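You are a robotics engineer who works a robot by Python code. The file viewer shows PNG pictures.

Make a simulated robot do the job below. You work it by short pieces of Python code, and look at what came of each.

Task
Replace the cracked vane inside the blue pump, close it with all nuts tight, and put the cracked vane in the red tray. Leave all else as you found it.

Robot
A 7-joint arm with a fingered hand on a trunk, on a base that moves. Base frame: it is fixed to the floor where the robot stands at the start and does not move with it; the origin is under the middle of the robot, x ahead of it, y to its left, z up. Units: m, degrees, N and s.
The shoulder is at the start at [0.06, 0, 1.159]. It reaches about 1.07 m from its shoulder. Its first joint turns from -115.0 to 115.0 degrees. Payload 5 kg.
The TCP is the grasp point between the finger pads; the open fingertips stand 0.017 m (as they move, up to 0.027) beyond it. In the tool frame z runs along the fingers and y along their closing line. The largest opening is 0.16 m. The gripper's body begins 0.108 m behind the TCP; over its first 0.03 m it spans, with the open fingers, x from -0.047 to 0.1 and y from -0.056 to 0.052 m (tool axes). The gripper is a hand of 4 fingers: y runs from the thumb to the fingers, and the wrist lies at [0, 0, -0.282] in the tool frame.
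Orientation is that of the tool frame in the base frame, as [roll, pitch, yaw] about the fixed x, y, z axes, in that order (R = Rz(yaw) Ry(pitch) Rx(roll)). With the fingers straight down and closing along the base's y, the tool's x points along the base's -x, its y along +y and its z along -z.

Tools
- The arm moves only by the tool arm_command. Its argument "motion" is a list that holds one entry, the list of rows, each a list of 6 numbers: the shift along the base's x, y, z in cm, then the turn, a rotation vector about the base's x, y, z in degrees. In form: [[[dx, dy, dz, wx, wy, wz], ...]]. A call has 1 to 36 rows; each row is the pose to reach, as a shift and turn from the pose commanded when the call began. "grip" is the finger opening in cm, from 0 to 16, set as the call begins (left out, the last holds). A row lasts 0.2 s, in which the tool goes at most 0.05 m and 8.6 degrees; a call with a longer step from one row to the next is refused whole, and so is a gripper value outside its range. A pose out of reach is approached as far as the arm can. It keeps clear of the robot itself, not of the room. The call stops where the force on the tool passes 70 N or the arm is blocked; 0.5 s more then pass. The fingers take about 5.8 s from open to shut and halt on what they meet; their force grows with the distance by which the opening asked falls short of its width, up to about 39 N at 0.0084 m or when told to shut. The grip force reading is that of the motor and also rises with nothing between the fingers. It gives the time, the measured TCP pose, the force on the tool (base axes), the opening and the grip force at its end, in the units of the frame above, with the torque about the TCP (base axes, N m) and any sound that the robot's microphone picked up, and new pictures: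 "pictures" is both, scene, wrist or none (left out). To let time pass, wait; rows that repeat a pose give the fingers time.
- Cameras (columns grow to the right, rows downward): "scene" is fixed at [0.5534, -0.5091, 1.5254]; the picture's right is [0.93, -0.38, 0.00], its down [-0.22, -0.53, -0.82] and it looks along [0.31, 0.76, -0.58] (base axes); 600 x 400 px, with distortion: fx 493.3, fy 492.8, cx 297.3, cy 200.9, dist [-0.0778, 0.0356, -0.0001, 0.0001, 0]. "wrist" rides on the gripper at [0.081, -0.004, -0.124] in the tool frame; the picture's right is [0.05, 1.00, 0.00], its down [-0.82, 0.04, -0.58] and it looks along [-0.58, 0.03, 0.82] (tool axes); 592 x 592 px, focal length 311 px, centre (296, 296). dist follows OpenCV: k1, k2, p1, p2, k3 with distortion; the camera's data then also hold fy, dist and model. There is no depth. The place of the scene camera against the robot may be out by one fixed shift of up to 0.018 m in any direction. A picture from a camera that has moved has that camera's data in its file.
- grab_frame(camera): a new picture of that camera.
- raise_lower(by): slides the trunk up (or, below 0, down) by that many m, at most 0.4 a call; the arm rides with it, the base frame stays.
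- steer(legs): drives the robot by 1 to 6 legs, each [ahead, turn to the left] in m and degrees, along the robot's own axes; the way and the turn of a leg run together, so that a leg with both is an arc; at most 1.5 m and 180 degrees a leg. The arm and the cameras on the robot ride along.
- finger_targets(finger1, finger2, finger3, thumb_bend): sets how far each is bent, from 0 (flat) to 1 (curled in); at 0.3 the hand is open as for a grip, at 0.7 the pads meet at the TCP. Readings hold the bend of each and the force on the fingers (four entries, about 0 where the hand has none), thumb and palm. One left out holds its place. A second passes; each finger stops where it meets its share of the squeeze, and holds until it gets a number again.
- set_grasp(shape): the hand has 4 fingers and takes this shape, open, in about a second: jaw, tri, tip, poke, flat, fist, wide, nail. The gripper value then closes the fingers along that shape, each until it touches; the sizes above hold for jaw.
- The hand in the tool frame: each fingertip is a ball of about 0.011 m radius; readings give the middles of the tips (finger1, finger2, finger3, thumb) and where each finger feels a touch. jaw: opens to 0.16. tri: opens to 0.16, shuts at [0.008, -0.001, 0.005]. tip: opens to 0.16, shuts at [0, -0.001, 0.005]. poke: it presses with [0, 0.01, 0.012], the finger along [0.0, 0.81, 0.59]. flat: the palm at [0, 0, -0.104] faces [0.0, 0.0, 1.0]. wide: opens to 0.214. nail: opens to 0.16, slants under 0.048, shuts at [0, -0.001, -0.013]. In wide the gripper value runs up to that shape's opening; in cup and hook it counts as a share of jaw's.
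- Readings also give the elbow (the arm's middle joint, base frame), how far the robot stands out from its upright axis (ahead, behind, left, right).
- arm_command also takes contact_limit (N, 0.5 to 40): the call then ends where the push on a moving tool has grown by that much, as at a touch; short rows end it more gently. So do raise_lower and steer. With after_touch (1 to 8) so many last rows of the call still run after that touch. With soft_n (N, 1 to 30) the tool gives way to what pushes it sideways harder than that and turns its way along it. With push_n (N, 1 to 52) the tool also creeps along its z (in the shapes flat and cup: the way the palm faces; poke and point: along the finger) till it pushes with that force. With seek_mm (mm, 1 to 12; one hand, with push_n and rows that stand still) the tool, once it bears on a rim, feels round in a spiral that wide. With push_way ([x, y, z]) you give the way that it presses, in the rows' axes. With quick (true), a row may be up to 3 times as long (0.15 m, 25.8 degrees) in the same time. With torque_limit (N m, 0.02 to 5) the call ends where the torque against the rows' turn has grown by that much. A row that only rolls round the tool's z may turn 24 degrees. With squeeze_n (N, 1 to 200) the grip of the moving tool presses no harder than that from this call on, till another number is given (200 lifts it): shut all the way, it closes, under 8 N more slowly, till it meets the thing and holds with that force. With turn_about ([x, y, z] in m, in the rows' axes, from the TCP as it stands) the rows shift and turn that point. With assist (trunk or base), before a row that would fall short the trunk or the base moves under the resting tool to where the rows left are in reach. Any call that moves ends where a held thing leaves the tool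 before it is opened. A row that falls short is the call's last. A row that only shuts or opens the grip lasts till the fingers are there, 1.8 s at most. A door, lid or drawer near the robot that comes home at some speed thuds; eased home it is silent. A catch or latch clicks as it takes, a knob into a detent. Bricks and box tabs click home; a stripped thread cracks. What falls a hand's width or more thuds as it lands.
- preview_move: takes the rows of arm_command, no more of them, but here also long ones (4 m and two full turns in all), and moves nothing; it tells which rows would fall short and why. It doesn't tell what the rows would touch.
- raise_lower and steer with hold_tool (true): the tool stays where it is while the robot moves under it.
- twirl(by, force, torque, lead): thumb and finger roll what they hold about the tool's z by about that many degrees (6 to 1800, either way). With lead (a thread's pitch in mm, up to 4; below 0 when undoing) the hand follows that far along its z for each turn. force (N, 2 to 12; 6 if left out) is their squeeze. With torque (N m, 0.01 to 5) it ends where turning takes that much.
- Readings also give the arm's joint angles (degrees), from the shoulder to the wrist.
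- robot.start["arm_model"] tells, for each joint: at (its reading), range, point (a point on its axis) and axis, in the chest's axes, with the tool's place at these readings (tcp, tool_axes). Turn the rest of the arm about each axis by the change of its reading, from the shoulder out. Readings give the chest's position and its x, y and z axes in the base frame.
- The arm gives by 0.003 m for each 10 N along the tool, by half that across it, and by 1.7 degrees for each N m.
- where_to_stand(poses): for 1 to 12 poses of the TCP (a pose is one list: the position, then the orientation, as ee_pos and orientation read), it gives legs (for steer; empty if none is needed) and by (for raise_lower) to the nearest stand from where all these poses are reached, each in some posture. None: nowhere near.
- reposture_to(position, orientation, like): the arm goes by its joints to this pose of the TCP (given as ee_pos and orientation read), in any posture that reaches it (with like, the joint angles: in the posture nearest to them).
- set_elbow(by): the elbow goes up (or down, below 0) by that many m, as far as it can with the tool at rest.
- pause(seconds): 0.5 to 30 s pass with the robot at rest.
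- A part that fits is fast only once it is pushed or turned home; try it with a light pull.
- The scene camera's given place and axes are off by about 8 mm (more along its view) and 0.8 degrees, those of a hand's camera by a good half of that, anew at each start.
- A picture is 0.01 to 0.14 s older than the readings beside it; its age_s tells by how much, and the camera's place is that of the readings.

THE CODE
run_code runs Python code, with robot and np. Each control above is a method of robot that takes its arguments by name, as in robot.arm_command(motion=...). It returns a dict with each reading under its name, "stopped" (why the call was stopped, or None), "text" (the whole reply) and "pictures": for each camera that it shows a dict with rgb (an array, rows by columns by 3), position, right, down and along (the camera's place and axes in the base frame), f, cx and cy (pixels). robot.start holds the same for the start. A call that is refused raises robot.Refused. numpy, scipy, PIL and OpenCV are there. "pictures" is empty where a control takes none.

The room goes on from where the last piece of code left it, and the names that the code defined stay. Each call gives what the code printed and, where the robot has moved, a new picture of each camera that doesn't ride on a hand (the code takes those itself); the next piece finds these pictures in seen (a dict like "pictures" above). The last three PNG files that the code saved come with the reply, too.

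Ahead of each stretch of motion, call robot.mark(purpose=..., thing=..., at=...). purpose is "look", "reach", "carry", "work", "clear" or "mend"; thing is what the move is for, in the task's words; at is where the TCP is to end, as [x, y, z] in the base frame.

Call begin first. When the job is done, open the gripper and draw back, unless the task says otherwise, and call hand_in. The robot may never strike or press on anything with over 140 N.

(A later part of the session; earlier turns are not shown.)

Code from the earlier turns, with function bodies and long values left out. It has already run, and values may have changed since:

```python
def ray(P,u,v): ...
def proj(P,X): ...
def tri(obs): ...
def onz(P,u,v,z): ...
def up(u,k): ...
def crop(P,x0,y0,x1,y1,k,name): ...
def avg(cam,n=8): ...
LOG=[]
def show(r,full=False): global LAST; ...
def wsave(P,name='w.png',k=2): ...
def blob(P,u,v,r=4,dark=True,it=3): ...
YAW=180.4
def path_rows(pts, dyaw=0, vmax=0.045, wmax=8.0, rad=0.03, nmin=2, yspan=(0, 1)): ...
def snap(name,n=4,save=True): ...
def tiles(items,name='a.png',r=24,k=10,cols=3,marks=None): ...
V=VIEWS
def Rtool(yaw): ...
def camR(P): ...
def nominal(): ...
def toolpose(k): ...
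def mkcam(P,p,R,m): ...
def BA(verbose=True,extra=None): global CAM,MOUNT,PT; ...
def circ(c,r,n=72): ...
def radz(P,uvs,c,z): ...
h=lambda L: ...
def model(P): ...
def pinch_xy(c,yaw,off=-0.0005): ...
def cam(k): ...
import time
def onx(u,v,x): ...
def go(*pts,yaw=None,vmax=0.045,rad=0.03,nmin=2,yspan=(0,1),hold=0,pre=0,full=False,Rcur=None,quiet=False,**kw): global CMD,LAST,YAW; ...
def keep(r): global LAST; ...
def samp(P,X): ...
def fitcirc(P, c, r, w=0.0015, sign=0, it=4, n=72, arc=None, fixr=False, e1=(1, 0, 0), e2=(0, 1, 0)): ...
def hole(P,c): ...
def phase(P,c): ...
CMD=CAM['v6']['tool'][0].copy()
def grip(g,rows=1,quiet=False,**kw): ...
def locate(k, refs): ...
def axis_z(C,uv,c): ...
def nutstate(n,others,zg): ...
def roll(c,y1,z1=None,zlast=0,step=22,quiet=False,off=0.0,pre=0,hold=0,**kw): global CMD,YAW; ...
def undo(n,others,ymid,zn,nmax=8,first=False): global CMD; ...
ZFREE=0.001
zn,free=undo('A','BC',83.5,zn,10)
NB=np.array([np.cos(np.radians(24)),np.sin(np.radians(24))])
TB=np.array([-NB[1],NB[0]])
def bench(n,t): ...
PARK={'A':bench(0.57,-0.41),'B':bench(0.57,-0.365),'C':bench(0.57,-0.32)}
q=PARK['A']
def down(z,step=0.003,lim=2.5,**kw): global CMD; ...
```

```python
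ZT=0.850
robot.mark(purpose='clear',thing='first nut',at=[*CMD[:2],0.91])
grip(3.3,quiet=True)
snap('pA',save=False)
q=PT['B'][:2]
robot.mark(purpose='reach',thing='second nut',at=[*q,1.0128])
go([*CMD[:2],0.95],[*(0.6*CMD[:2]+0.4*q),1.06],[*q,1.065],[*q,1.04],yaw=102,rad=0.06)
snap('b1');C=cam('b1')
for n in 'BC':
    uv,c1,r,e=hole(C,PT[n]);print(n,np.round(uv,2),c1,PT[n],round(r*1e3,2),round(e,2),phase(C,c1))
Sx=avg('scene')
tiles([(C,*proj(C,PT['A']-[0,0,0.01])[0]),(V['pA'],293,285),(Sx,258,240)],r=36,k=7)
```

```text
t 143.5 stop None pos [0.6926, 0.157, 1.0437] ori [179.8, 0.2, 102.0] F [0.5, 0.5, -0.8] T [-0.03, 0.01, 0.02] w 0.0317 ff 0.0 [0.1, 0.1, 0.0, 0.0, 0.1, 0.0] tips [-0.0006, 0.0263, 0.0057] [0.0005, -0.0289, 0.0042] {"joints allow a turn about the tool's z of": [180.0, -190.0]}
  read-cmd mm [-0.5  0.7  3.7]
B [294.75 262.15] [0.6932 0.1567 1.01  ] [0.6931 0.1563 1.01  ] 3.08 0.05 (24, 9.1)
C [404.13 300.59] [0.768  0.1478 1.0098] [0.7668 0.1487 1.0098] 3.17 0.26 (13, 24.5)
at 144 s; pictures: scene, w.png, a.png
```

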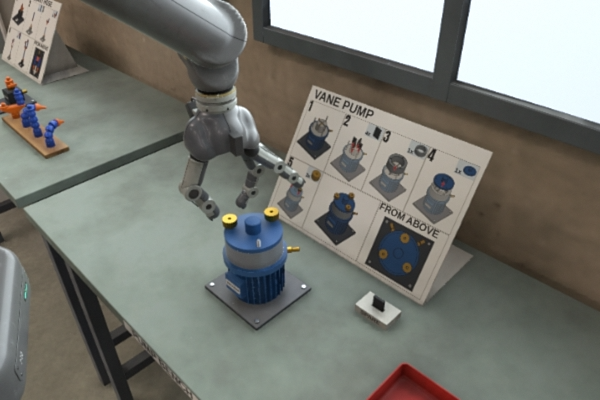

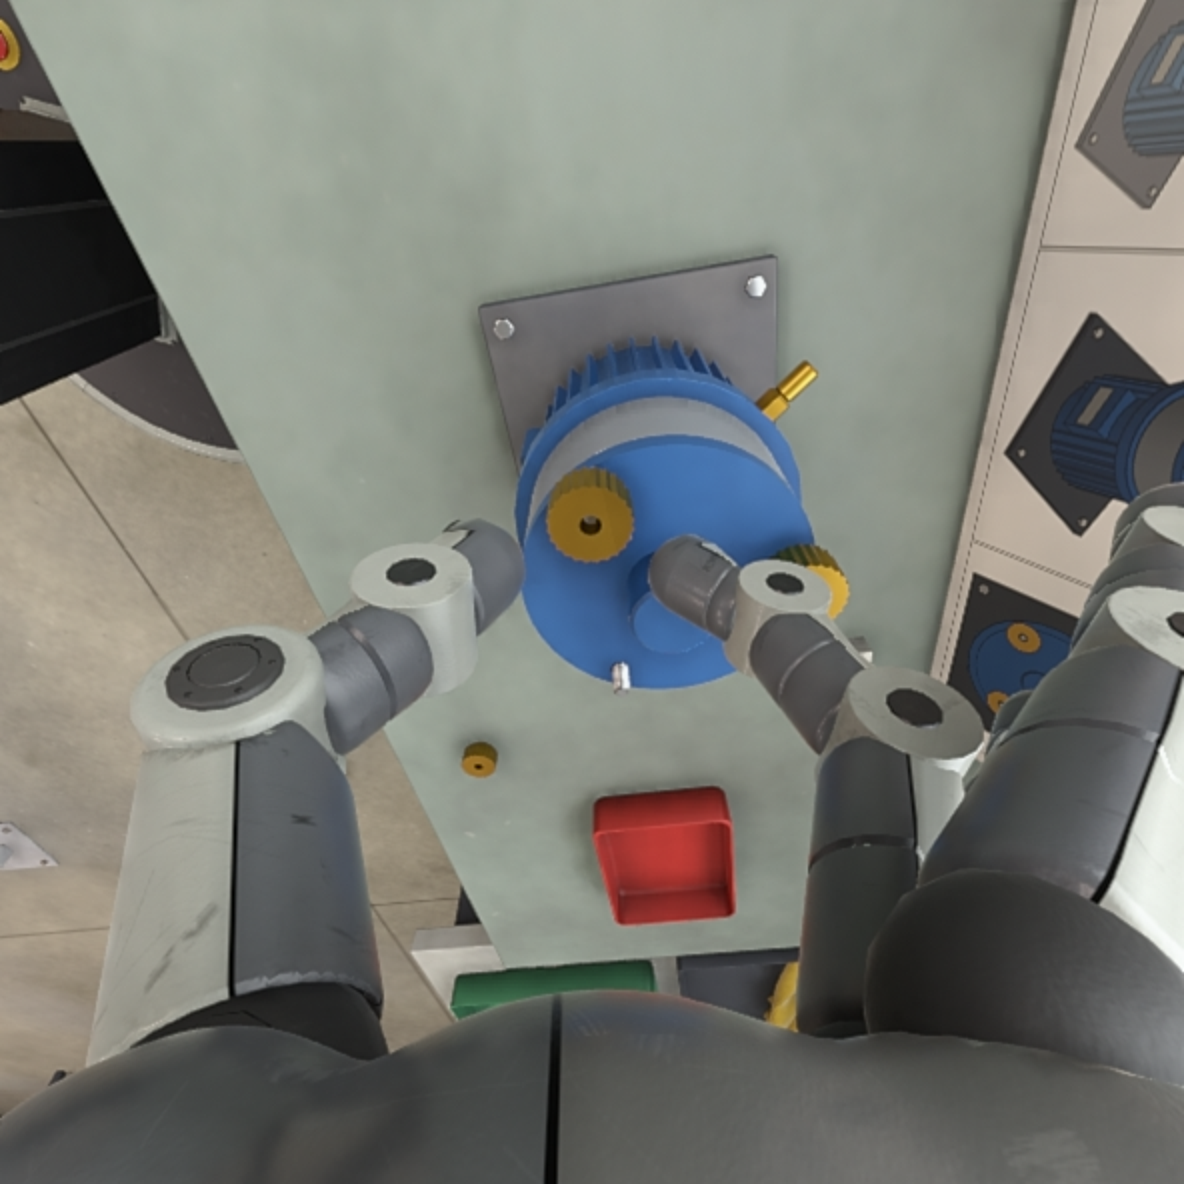

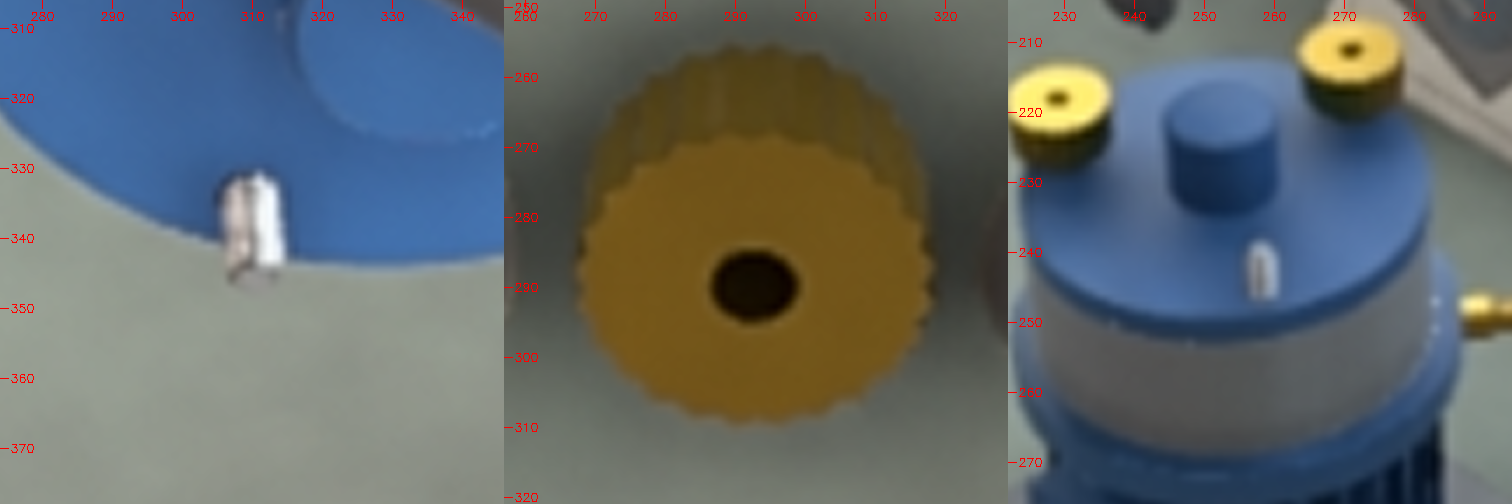

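```python
PC=(PT['A']+PT['B']+PT['C'])/3
for k in ('v3','v4','v5','v6'):
    print(k,fitcirc(CAM[k],[*PC[:2],0.9918],0.051,0.0012,n=180),fitcirc(CAM[k],[*PC[:2],1.0128],0.013,0.001,n=72))
print(PC,fitcirc(cam('b1'),[*PC[:2],0.9918],0.051,0.0015,n=180,fixr=True))
go([*PT['B'][:2],1.0128],vmax=0.012)
snap('b2');C=cam('b2');print(C['tool'][0],hole(C,PT['B']),fitcirc(C,[*PC[:2],0.9918],0.051,0.0015,n=180,fixr=True))
```

```text
v3 (array([0.7278, 0.1314, 0.9918]), np.float64(0.050794091210503586), np.float64(0.08318996356979774)) (array([0.7281, 0.1316, 1.0128]), np.float64(0.013566990401340693), np.float64(0.14883172787605053))
v4 (array([0.7276, 0.1314, 0.9918]), np.float64(0.05068905930271042), np.float64(0.08370884905930728)) (array([0.7279, 0.1316, 1.0128]), np.float64(0.013616329542371384), np.float64(0.12659228781381882))
v5 (array([0.7272, 0.1317, 0.9918]), np.float64(0.05071464000834487), np.float64(0.13986764981215732)) (array([0.728 , 0.1313, 1.0128]), np.float64(0.0131372481127991), np.float64(0.15784368160046136))
v6 (array([0.7274, 0.1316, 0.9918]), np.float64(0.050842492445691806), np.float64(0.1634467070462768)) (array([0.7275, 0.1316, 1.0128]), np.float64(0.013801469363612302), np.float64(0.11809557027291517))
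[0.7277 0.1313 1.0099] (array([0.7276, 0.1321, 0.9918]), 0.051, np.float64(0.3223114330282578))
t 144.5 stop None pos [0.6903, 0.1545, 1.014] ori [179.9, 0.2, 102.0] F [0.3, 1.0, -0.2] T [0.01, 0.0, -0.03] w 0.0317 ff 0.1 [0.0, 0.0, 0.0, 0.0, 0.0, 0.0] tips [-0.0006, 0.0263, 0.0057] [0.0005, -0.0289, 0.0042] {"joints allow a turn about the tool's z of": [300.0, -200.0]}
  read-cmd mm [-2.8 -1.8  1.2]
[0.6906 0.1554 1.0143] ((np.float64(297.457073246008), np.float64(286.51861113632765)), array([0.6924, 0.1567, 1.01  ]), np.float64(0.0031229633994596397), np.float64(0.03266733464303128)) (array([0.7268, 0.132 , 0.9918]), 0.051, np.float64(0.25088975873489155))
at 145 s; pictures: scene, w.png
```

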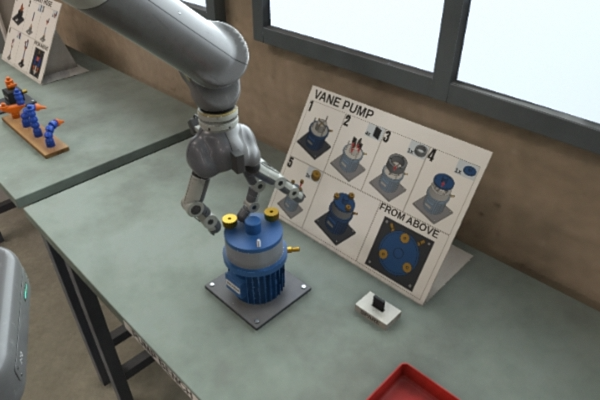

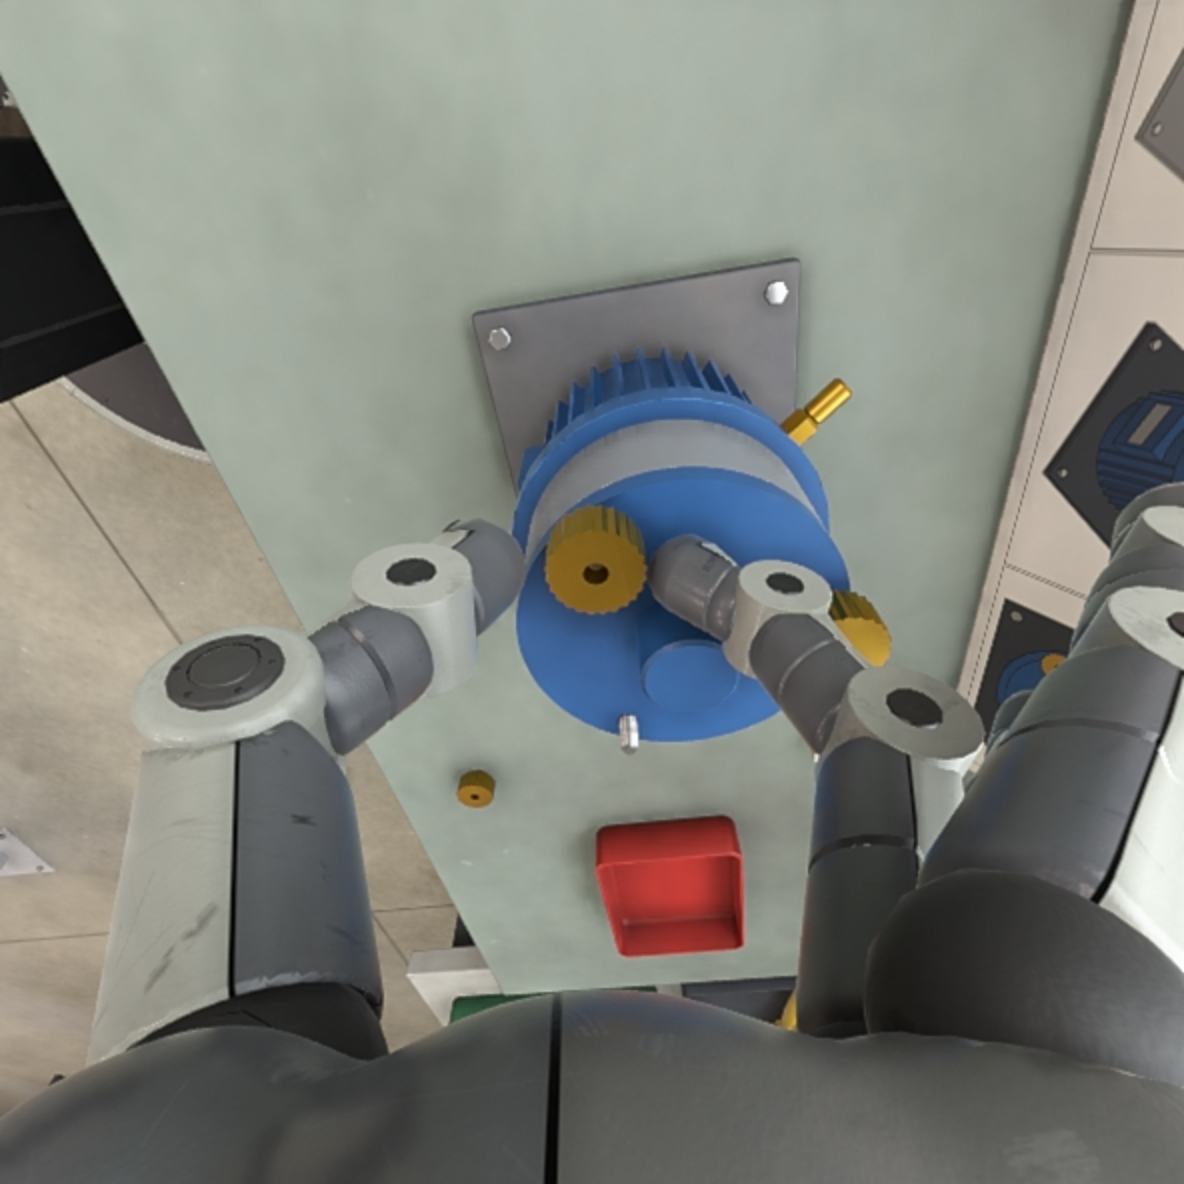

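```python
def shifted(C,d):
    Q=dict(C);Q['position']=C['position']+d;Q['tool']=(C['tool'][0]+d,C['tool'][1]);return Q
COV=np.array([0.7276,0.1314,0.9918])
def nutstate(n,others,zg):
    snap('tmp',2,False);C=cam('tmp')
    c,_,_=fitcirc(C,COV,0.0508,0.0018,n=180,fixr=True);C=shifted(C,COV-c)
    uv,c1,r,e=hole(C,[*PT[n][:2],zg]);z,lat=axis_z(C,uv,PT[n])
    return z,lat,C
z,lat,C=nutstate('B','',1.01);print(z,lat,C['tool'][0])
CMD=np.array([*(0.25*CMD[:2]+0.75*C['tool'][0][:2]),1.0138])
robot.mark(purpose='work',thing='second nut',at=[*PT['B'][:2],1.017])
go([*PT['B'][:2],1.0125],nmin=1)
ZFREE=0.0033
zn,free=undo('B','',144.5,1.01,3,first=True);print(free)
wsave(V['tmp'])
```

```text
1.010058293107235 0.0001622711725078692 [0.6916 0.1551 1.0143]
t 145.1 stop None pos [0.6919, 0.1577, 1.0133] ori [179.9, 0.2, 102.0] F [-0.4, -0.1, 0.6] T [0.01, -0.03, 0.0] w 0.0318 ff 0.0 [0.1, 0.2, 0.1, 0.0, 0.0, 0.1] tips [-0.0006, 0.0263, 0.0057] [0.0005, -0.0289, 0.0042] {'touch': [None, [0.0042, 0.025, 0.019], None, None], "joints allow a turn about the tool's z of": [300.0, -200.0]}
  read-cmd mm [-1.2  1.4  0.8]
t 148.2 stop stopped in row 7: the held thing left the tool; the commanded pose is now the measured one pos [0.677, 0.1617, 1.0088] ori [-179.1, -2.2, 163.1] F [-5.1, 1.7, -1.7] T [0.08, 0.07, -0.11] w 0.018 ff 0.0 [0.0, 0.1, 0.0, 0.0, 5.7, 0.1] tips [-0.0006, 0.0227, 0.0069] [0.0002, -0.0213, 0.0037] {'touch': [None, None, None, [-0.0074, -0.0238, 0.0184]], "joints allow a turn about the tool's z of": [250.0, -130.0], 'stopped in row 7': 'the held thing left the tool; the commanded pose is now the measured one'}
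0 148.2 0.018 rise 1.05 lat 0.26 11.2 e [-1.1  1.3  0.6] [-14.7   4.6  -3.8] [-5.1, 1.7, -1.7] [0.0, 0.1, 0.0, 0.0, 5.7, 0.1] 0.2
True
at 148 s; pictures: scene, w.png
```

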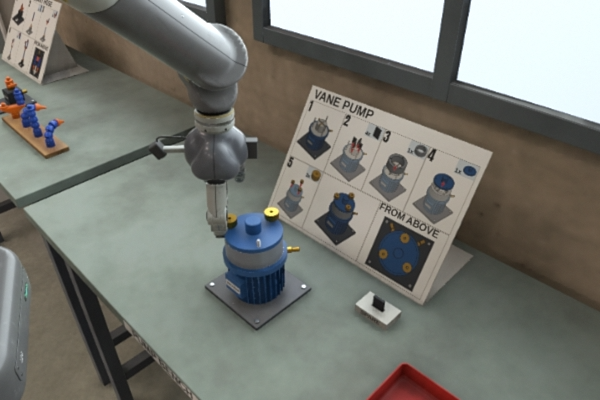

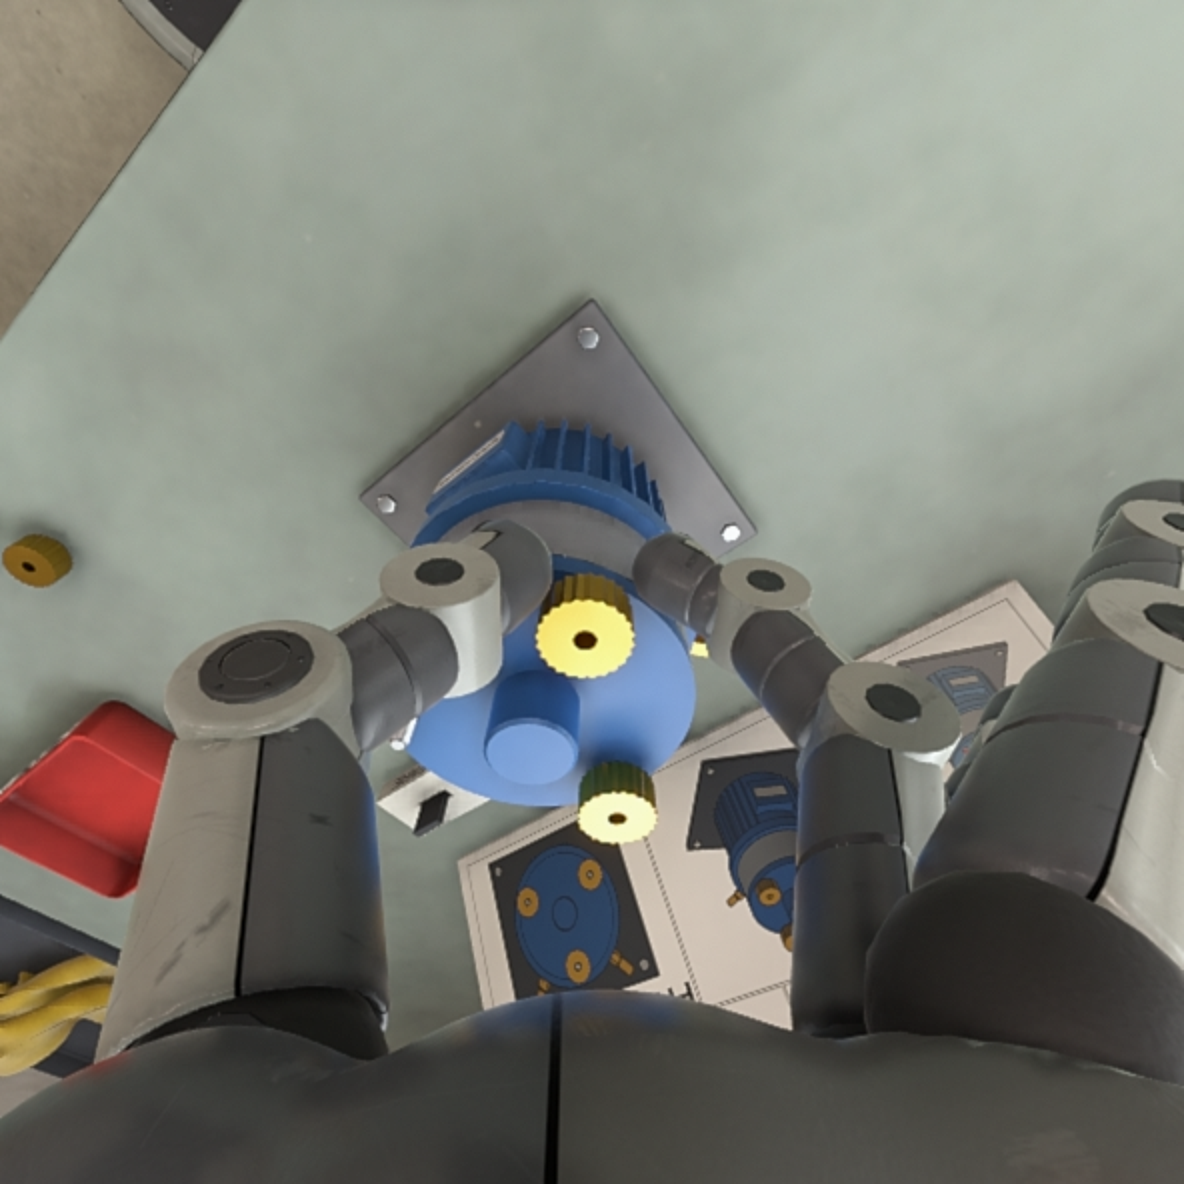

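```python
for l in LOG[-2:]: print(l['text'])
time.sleep(0.5);snap('tmp');C=cam('tmp')
C=locate('tmp',[(PT[m],hole(C,PT[m])[0]) for m in 'BC']);print(C['chi'],C['tool'][0],phase(C,PT['B']),phase(C,PT['C']),V['tmp']['position'])
CMD=np.array(LAST['ee_pos'])*.5+.5*C['tool'][0]
robot.mark(purpose='mend',thing='second nut',at=[*PT['B'][:2],1.0128])
go([*CMD[:2],1.019],[*PT['B'][:2],1.018],yaw=144.5,Rcur=C['tool'][1],grip=3.5,vmax=0.006,pre=2,rad=0.005)
time.sleep(0.5);z,lat,C=nutstate('B','',1.01);print(z,lat,C['tool'][0]-CMD,phase(C,PT['B']));wsave(V['tmp'])
```

```text
t: 146.4
ee_pos: [0.6921, 0.1576, 1.0128]
orientation: [179.8, 0.2, 102.0]
wrist_force: [0.4, 0.2, -0.6]
mean force: [0.44, -0.2, 0.36]
wrist_torque: [0.01, -0.04, 0.03]
gripper_width: 0.0236
finger_force: 7.7
shape: tip
bend: [0.14, 0.65, 0.14, 0.64]
finger forces: [0.1, 7.4, 0.0, 0.0, 6.8, 0.1]
fingertips: [[0.0297, 0.1098, -0.003], [-0.0002, 0.0206, 0.006], [-0.0298, 0.1089, -0.0027], [-0.0003, -0.0231, 0.0043]]
touch: [-, [0.0008, 0.0132, 0.0065], -, [0.0013, -0.0127, 0.0044]]
joint angles: [-7.6, 15.3, 13.3, 116.2, -20.2, 57.1, -3.1]
elbow: [0.398, 0.0307, 1.519]
joints allow a turn about the tool's z of: [300.0, -200.0]
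trunk travel left (down, up): [-0.768, 0.222]
robot x, y, heading: [0.198, 0.001, 0.5]
stands out: [0.624, 0.302, 0.345, 0.345]
chest position: [0.2005, 0.0009, 1.1589]
chest axes: [[1.0, 0.0072, -0.0002], [-0.0072, 1.0, -0.0001], [0.0002, 0.0001, 1.0]]
t: 148.2
ee_pos: [0.677, 0.1617, 1.0088]
orientation: [-179.1, -2.2, 163.1]
wrist_force: [-5.1, 1.7, -1.7]
wrist_torque: [0.08, 0.07, -0.11]
gripper_width: 0.018
finger_force: 0.0
shape: tip
bend: [0.03, 0.64, 0.03, 0.66]
finger forces: [0.0, 0.1, 0.0, 0.0, 5.7, 0.1]
fingertips: [[0.0299, 0.1224, -0.0126], [-0.0006, 0.0227, 0.0069], [-0.0294, 0.1219, -0.0131], [0.0002, -0.0213, 0.0037]]
touch: [-, -, -, [-0.0074, -0.0238, 0.0184]]
joint angles: [0.2, 16.3, 23.0, 116.5, -23.0, 59.5, -62.0]
elbow: [0.4021, 0.0166, 1.5203]
joints allow a turn about the tool's z of: [250.0, -130.0]
trunk travel left (down, up): [-0.768, 0.222]
robot x, y, heading: [0.1985, 0.001, 0.5]
stands out: [0.559, 0.302, 0.345, 0.345]
chest position: [0.1999, 0.0013, 1.1589]
chest axes: [[1.0, 0.0062, 0.0009], [-0.0062, 1.0, -0.0005], [-0.0009, 0.0004, 1.0]]
stopped in row 7: the held thing left the tool; the commanded pose is now the measured one
7.453439245585749 [0.6771 0.1611 1.0097] (24, 10.9) (14, 17.8) [0.6038 0.1821 1.1356]
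t 151.5 stop None pos [0.6965, 0.1563, 1.0184] ori [179.8, 0.6, 145.0] F [0.3, -0.6, 0.3] T [-0.04, 0.0, -0.01] w 0.0336 ff 0.0 [0.0, 0.0, 0.0, 0.0, 0.0, 0.1] tips [0.0004, 0.0276, 0.0073] [-0.0004, -0.03, 0.0049] {"joints allow a turn about the tool's z of": [230.0, -150.0]}
  read-cmd mm [ 3.4 -0.   0.4]
1.010356094027332 -2.4706775448498955e-05 [ 0.0031 -0.0008  0.0001] (24, 10.7)
at 152 s; pictures: scene, w.png
```

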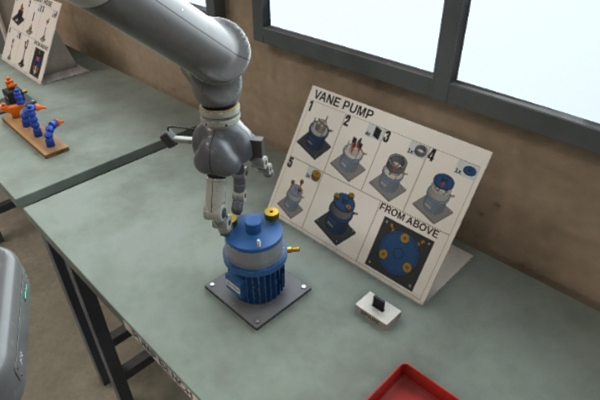

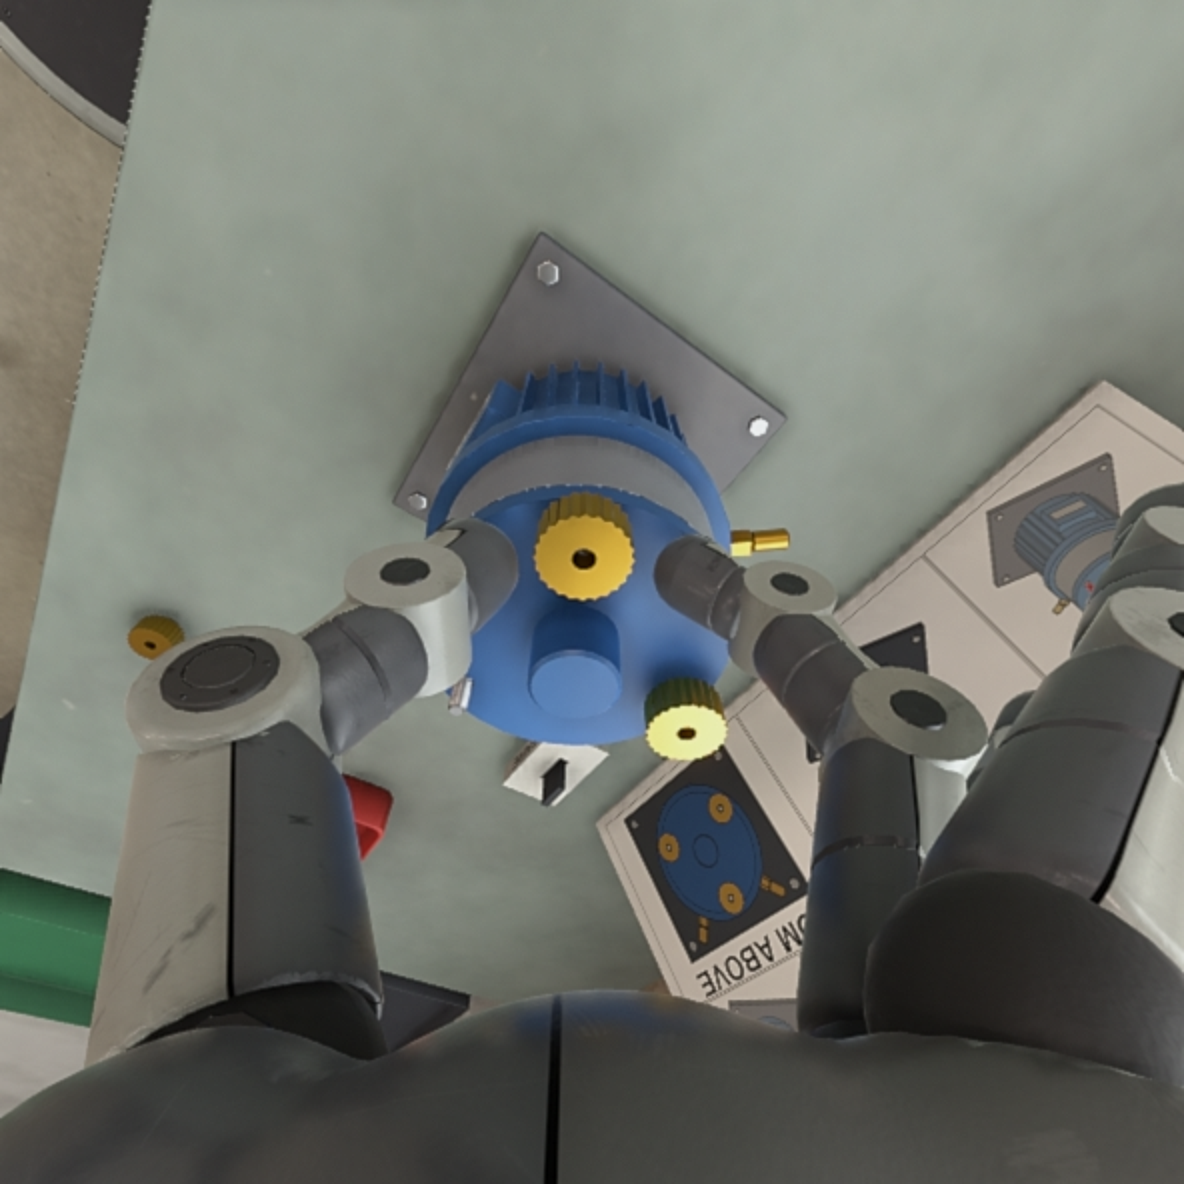

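```python
CMD=C['tool'][0].copy()
go([*PT['B'][:2],1.0126],yaw=144.5,Rcur=C['tool'][1],vmax=0.004,grip=3.0)
time.sleep(0.5);z,lat,C=nutstate('B','',1.01);print(z,lat,C['tool'][0]-CMD)
robot.mark(purpose='work',thing='second nut',at=[*PT['B'][:2],1.0126])
if np.linalg.norm((C['tool'][0]-CMD)[:2])<0.0012:
    grip(0,squeeze_n=30,rows=9)
    z,lat,C=nutstate('B','',1.01);print(z,lat,C['tool'][0]-CMD,phase(C,PT['B']))
wsave(V['tmp'])
```

```text
t 152.4 stop None pos [0.6929, 0.157, 1.0139] ori [180.0, 0.0, 144.6] F [-0.9, 0.1, 0.6] T [0.01, -0.07, 0.01] w 0.0283 ff 0.0 [0.0, 0.1, 0.1, 0.0, 0.0, 0.0] tips [0.0, 0.0253, 0.0062] [0.0003, -0.0258, 0.0044] {"joints allow a turn about the tool's z of": [230.0, -150.0]}
  read-cmd mm [-0.2  0.7  1.3]
1.0104021066663067 -0.00012144423668529046 [-0.0006 -0.0002  0.0012]
t 155.4 stop None pos [0.6933, 0.1573, 1.0134] ori [-180.0, 0.0, 144.5] F [-0.9, -0.3, -0.3] T [0.02, -0.05, 0.05] w 0.0216 ff 30.1 [0.0, 25.5, 0.1, 0.0, 25.7, 0.0] tips [0.0002, 0.0204, 0.006] [-0.0005, -0.0216, 0.0031] {'mean force': [-0.04, 0.46, -0.09], 'touch': [None, [0.0003, 0.013, 0.0062], None, [0.0001, -0.012, 0.0028]], "joints allow a turn about the tool's z of": [230.0, -150.0]}
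1.0104568316482623 0.0002899782339197772 [-0.0002  0.0003  0.0007] (24, 11.3)
at 155 s; pictures: scene, w.png
```

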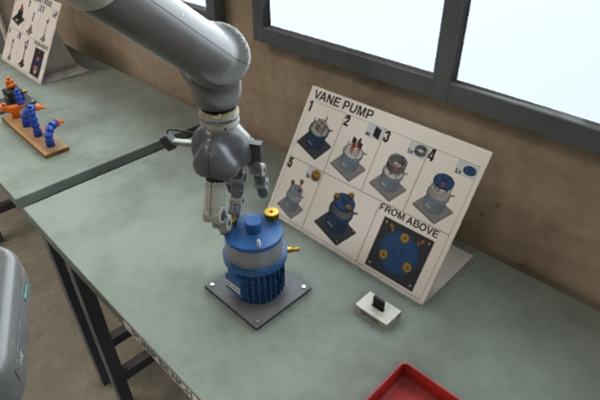

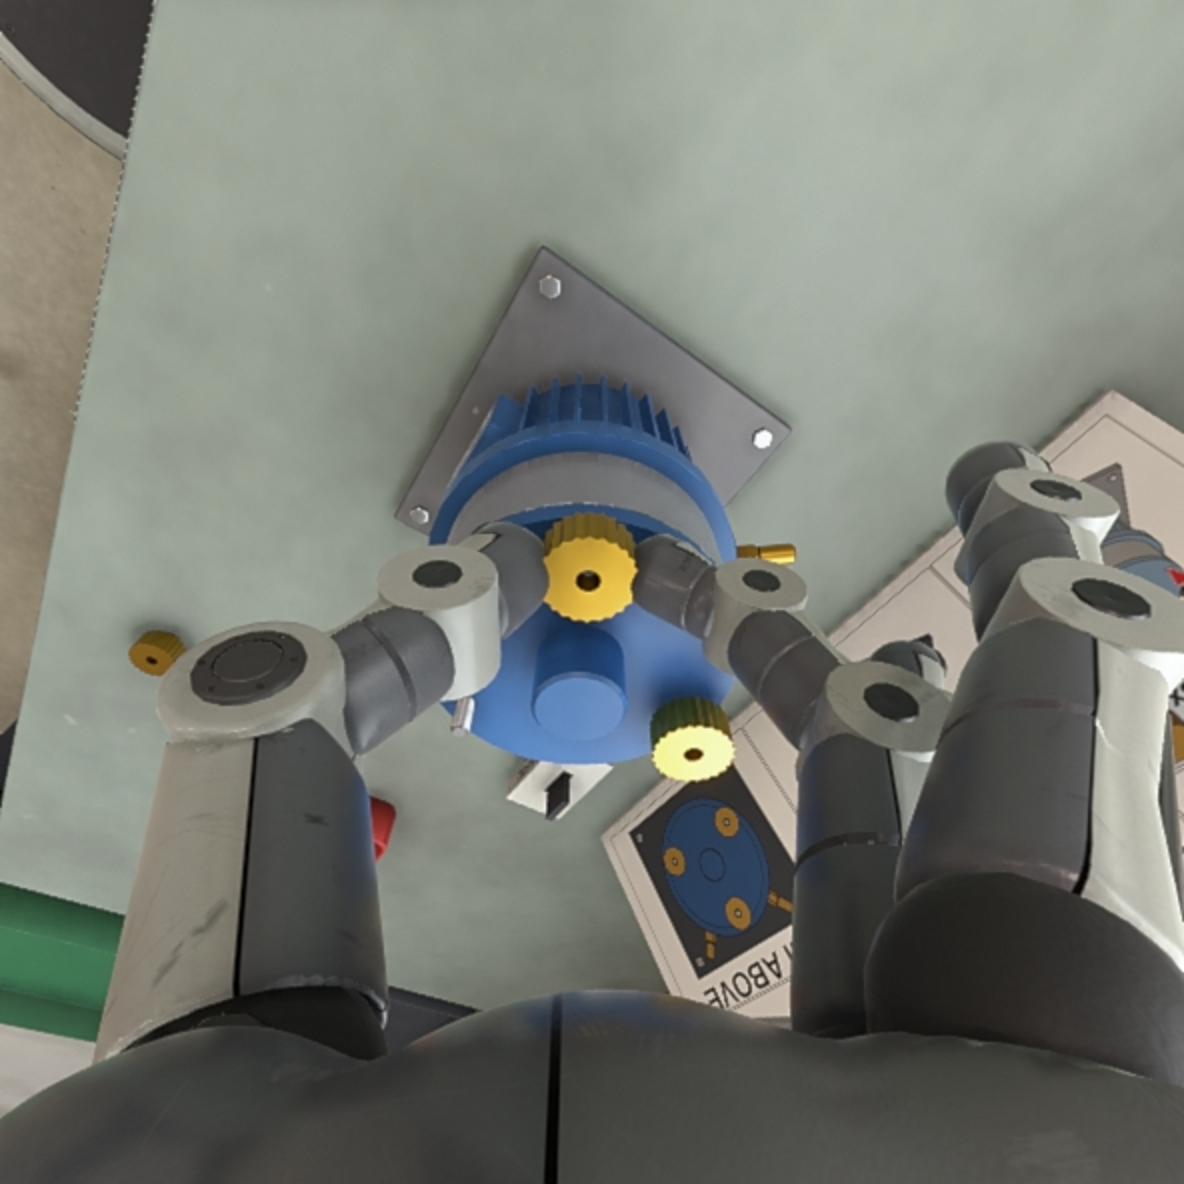

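```python
def rep(n,zg=1.0102):
    z,lat,C=nutstate(n,'',zg);print('yaw',round(YAW,1),LAST['orientation'],'z',round(z,4),'tool-nut',np.round((C['tool'][0]-PT[n])*1e3,1),'phase',phase(C,np.r_[PT[n][:2],z]),'T',LAST['wrist_torque'],'F',LAST['wrist_force'],LAST['finger forces'],LAST.get('touch'));return z,C
roll(PT['B'],154.5,step=2.5,quiet=True);rep('B')
wsave(V['tmp'])
```

```text
yaw 154.5 [179.7, 0.0, 154.6] z 1.0104 tool-nut [-0.3 -0.1  3.3] phase (24, 5.4) T [0.02, -0.01, -0.03] F [0.1, 1.8, 0.1] [0.0, 27.1, 0.0, 0.0, 25.2, 0.0] [None, [-0.0001, 0.0125, 0.0057], None, [-0.0002, -0.0122, 0.003]]
at 156 s; pictures: scene, w.png
```

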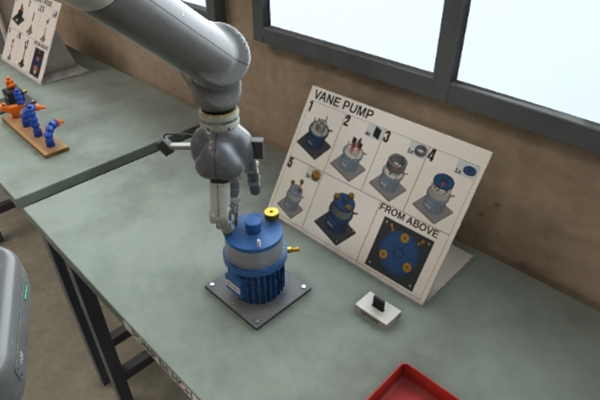

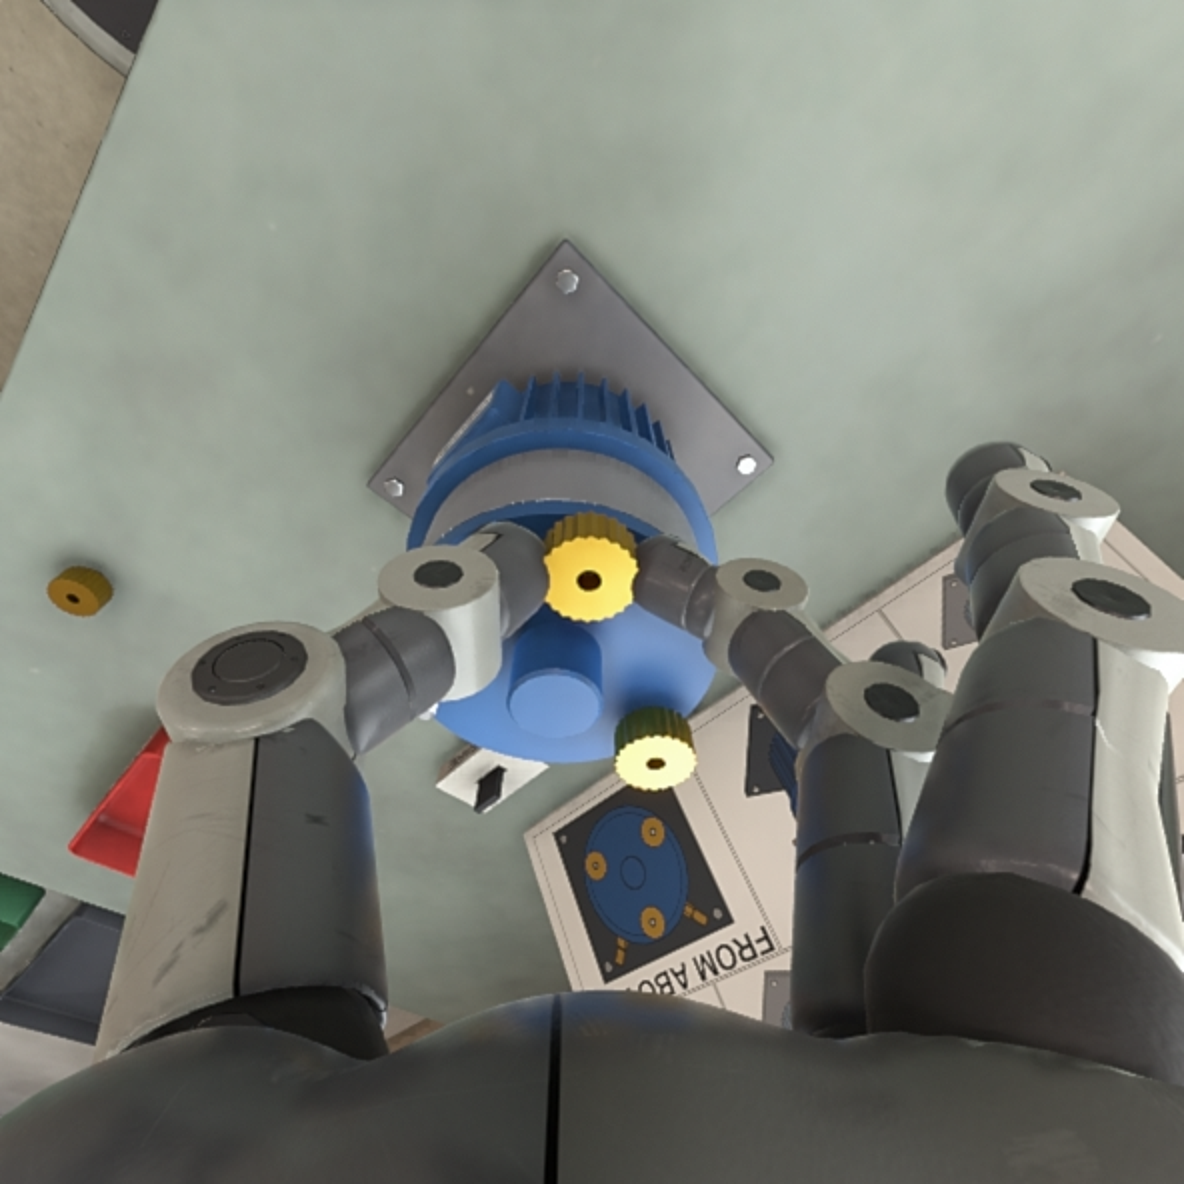

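```python
roll(PT['B'],185.5,step=11,quiet=True,torque_limit=0.3);z,C=rep('B')
def undo(n,ymid,zn,nmax=8,opened=False):
    global CMD
    for i in range(nmax):
        if i==0 and not opened: grip(3.2,quiet=True)
        roll(PT[n],ymid-42,z1=max(zn+0.0011,1.0128),quiet=True,pre=0 if i==0 else 2,grip=3.2)
        e1=np.array(LAST['ee_pos'])-CMD;f1=LAST['finger forces']
        if LAST['stopped']:return zn,False
        grip(2.0,quiet=True,squeeze_n=8);e2=np.array(LAST['ee_pos'])-CMD
        pull=zn-PT[n][2]>ZFREE
        roll(PT[n],ymid+41,z1=CMD[2]+0.00025,zlast=0.0016 if pull else 0,quiet=True)
        z1,lat,C=nutstate(n,'',zn+0.0003);F=LAST['wrist_force']
        print(i,LAST['t'],LAST['gripper_width'],'rise',round((z1-PT[n][2])*1e3,2),'lat',round(lat*1e3,2),phase(C,np.r_[PT[n][:2],z1])[1],'e',np.round((e1+e2)*500,1),np.round((C['tool'][0]-CMD)*1e3,1),F,LAST['finger forces'],max(f1))
        free=pull and z1-zn>0.0011 and z1-PT[n][2]>0.005;zn=z1
        CMD[:2]+=0.3*(e1+e2)[:2]/2
        if free or LAST['stopped'] or LAST['gripper_width']<0.019:return zn,free
    return zn,False
ZFREE=0.0036
if not LAST['stopped']:
    zn,free=undo('B',144.5,z,18);print(free)
wsave(V['tmp'])
```

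```text
yaw 185.5 [179.6, 0.0, -174.4] z 1.0099 tool-nut [ 0.3 -0.8  1.6] phase (14, 19.5) T [0.08, 0.0, -0.05] F [0.3, 2.9, 0.1] [0.0, 28.4, 0.0, 0.0, 25.6, 0.0] [None, [-0.0005, 0.0125, 0.0059], None, [-0.0005, -0.0121, 0.0035]]
0 162.9 0.0232 rise 0.14 lat -0.12 13.8 e [-1.5  0.7 -0.3] [-0.6 -0.5 -1.1] [2.0, 1.1, 0.6] [0.0, 7.0, 0.0, 0.1, 4.9, 0.0] 0.1
1 167.5 0.0237 rise 0.8 lat 0.01 6.0 e [0.3 0.9 1.2] [0.  0.1 0.3] [0.0, 1.8, 0.5] [0.0, 7.2, 0.1, 0.1, 4.9, 0.0] 0.1
2 172.2 0.0224 rise 1.0 lat 0.15 10.2 e [-0.  0.  0.] [-0.6 -0.3  0.6] [3.4, 2.1, 0.0] [0.0, 6.7, 0.1, 0.1, 5.6, 0.0] 0.1
3 177.0 0.0228 rise 0.93 lat 0.16 3.1 e [-0.3 -0.8  0.2] [ 0.6 -0.6 -0.5] [2.4, 2.6, 0.7] [0.0, 7.3, 0.1, 0.1, 4.9, 0.0] 0.1
4 183.1 0.0227 rise 1.67 lat 0.31 11.8 e [-0.1  0.1  0.7] [0.3 0.6 0.8] [1.5, 2.8, 0.7] [0.0, 7.3, 0.1, 0.0, 5.2, 0.0] 0.1
5 187.8 0.0225 rise 1.57 lat 0.26 14.8 e [0.2 0.4 1.8] [-0.5  0.6  0.8] [1.6, 1.4, 1.5] [0.0, 7.5, 0.0, 0.0, 6.0, 0.1] 0.1
6 192.4 0.0221 rise 1.65 lat 0.19 7.0 e [-0.6  1.3  0.7] [-0.9 -0.1  0.4] [0.9, 2.3, 0.6] [0.0, 7.9, 0.0, 0.0, 5.6, 0.0] 0.1
7 197.2 0.0215 rise 2.23 lat 0.3 0.3 e [-1.2  0.1 -0.8] [-0.7 -0.3  0.5] [2.5, 2.6, -0.3] [0.0, 8.1, 0.1, 0.0, 5.7, 0.0] 0.1
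8 202.0 0.0213 rise 2.43 lat 0.27 8.0 e [-1.3 -0.6  1.9] [ 0.  -0.4  1.5] [4.4, 3.9, 0.5] [0.1, 7.9, 0.0, 0.0, 4.4, 0.1] 0.1
9 207.3 0.0219 rise 2.55 lat 0.14 6.1 e [1.1 0.5 1.1] [ 0.1 -0.7  0.7] [0.5, 1.9, 1.2] [0.1, 7.4, 0.1, 0.0, 5.4, 0.0] 0.1
10 212.0 0.0233 rise 2.66 lat -0.01 13.9 e [-1.1 -0.   1.5] [ 0.7 -0.2 -0.3] [1.3, 1.9, 0.7] [0.1, 7.2, 0.1, 0.0, 5.3, 0.0] 0.1
11 216.8 0.0222 rise 3.24 lat 0.48 8.1 e [0.6 1.1 1.6] [-0.1  0.4  2. ] [1.3, 3.0, 0.3] [0.2, 8.5, 0.0, 0.1, 6.4, 0.0] 0.1
12 221.5 0.0223 rise 3.33 lat 0.46 13.7 e [ 0.4 -0.2 -0.4] [-0.1 -0.   1.2] [1.2, 2.2, -0.4] [0.0, 7.0, 0.0, 0.0, 5.2, 0.0] 0.1
13 226.2 0.0212 rise 3.45 lat 0.28 2.7 e [0.2 0.8 2.1] [-0.3  0.4  0.8] [1.2, 1.3, -0.2] [0.0, 7.5, 0.1, 0.1, 5.1, 0.0] 0.1
14 230.9 0.0233 rise 3.57 lat 0.21 11.1 e [ 0.2 -0.1  1.3] [ 0.5 -0.7  1.8] [2.9, 3.3, -0.5] [0.0, 8.2, 0.1, 0.0, 4.6, 0.1] 0.1
15 236.0 0.0233 rise 2.69 lat 0.07 2.5 e [-0.8 -0.3  0.8] [ 0.2 -0.1  1.1] [2.8, 2.1, 1.2] [0.0, 8.0, 0.1, 0.0, 5.0, 0.0] 0.0
16 241.1 0.023 rise 3.0 lat 0.06 13.4 e [-0.  -0.9  1.5] [ 0.8 -0.5  1. ] [2.0, 3.2, 1.0] [0.1, 8.4, 0.0, 0.0, 5.0, 0.1] 0.1
17 246.4 0.0225 rise 3.17 lat 0.18 7.4 e [-1.1  0.7  1.5] [ 0.3 -0.9  0.9] [1.0, 2.3, 0.7] [0.0, 7.6, 0.0, 0.0, 5.7, 0.0] 0.1
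False
at 246 s; pictures: scene, w.png
```

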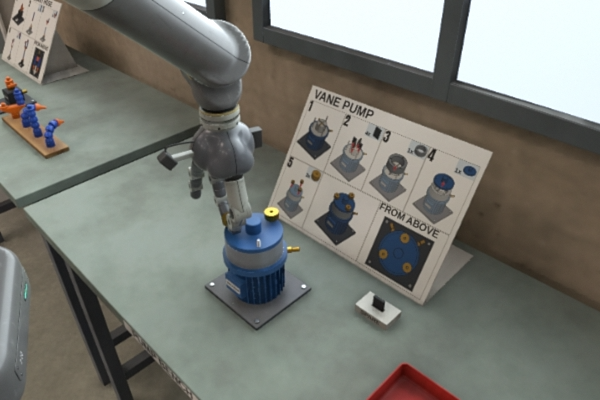

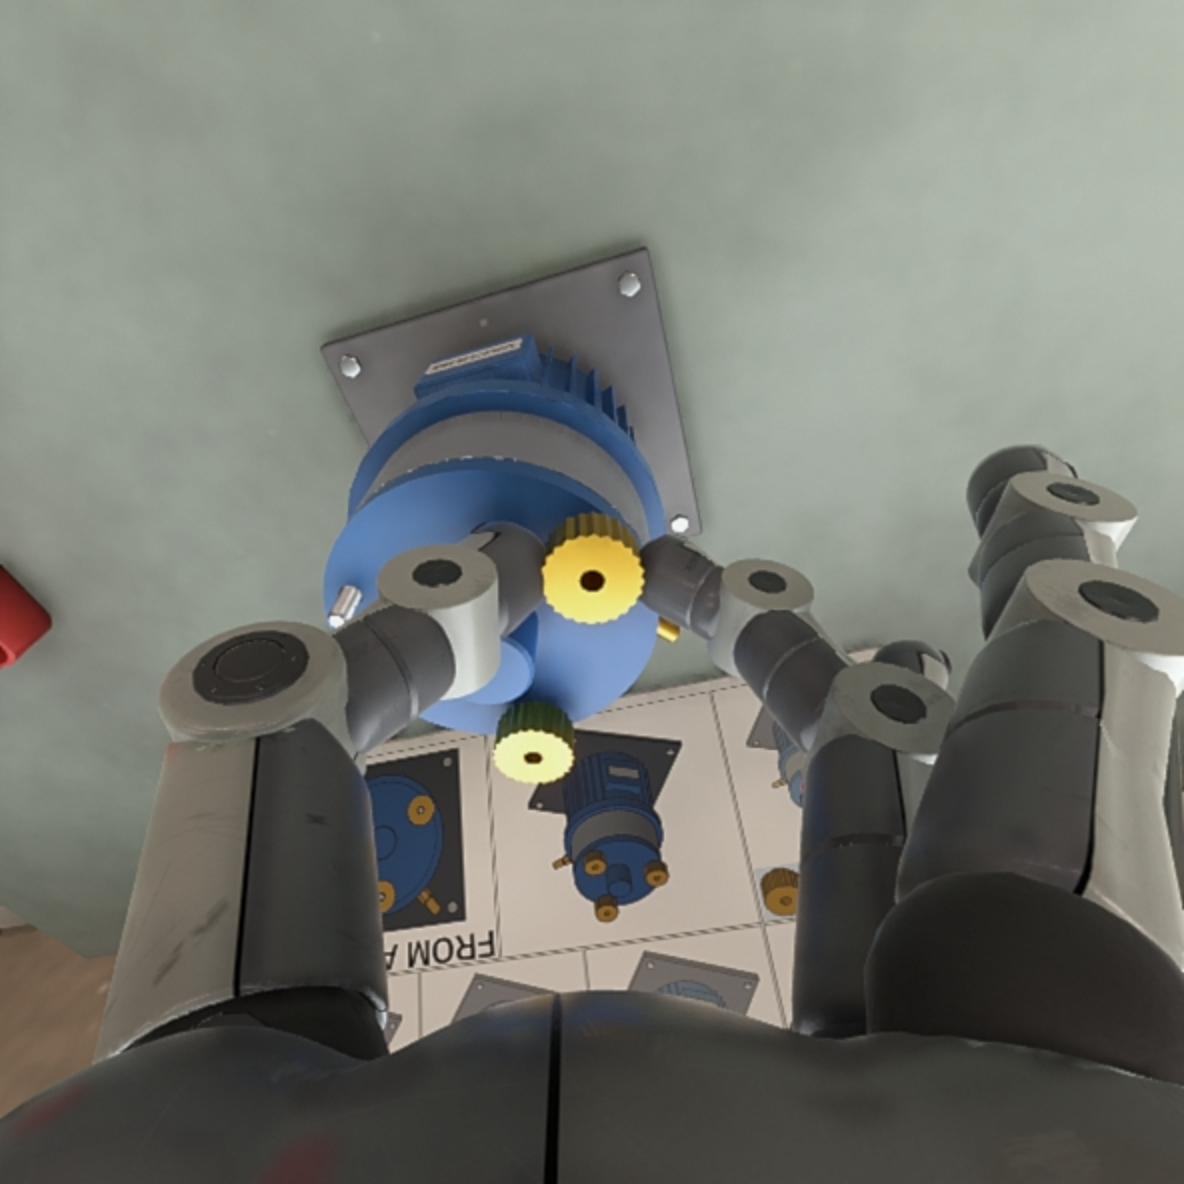

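```python
q=PARK['B']
robot.mark(purpose='carry',thing='second nut',at=[*q,0.869])
go([*CMD[:2],CMD[2]+0.003],nmin=2);z,C=rep('B',zn+0.002)
```

```text
t 247.2 stop None pos [0.6935, 0.1562, 1.0193] ori [179.7, 0.1, -174.6] F [0.3, 0.6, -0.8] T [0.0, -0.02, -0.02] w 0.0225 ff 7.8 [0.1, 7.1, 0.0, 0.1, 6.1, 0.1] tips [0.0011, 0.0219, 0.0059] [-0.0003, -0.0223, 0.0046] {'touch': [None, [-0.0007, 0.0124, 0.0054], None, [-0.0003, -0.0111, 0.0043]], "joints allow a turn about the tool's z of": [270.0, -110.0]}
  read-cmd mm [ 0.7 -0.3  2. ]
yaw 185.5 [179.7, 0.1, -174.6] z 1.0158 tool-nut [-0.2 -0.9  8.9] phase (24, 7.4) T [0.0, -0.02, -0.02] F [0.3, 0.6, -0.8] [0.1, 7.1, 0.0, 0.1, 6.1, 0.1] [None, [-0.0007, 0.0124, 0.0054], None, [-0.0003, -0.0111, 0.0043]]
at 247 s; pictures: scene
```

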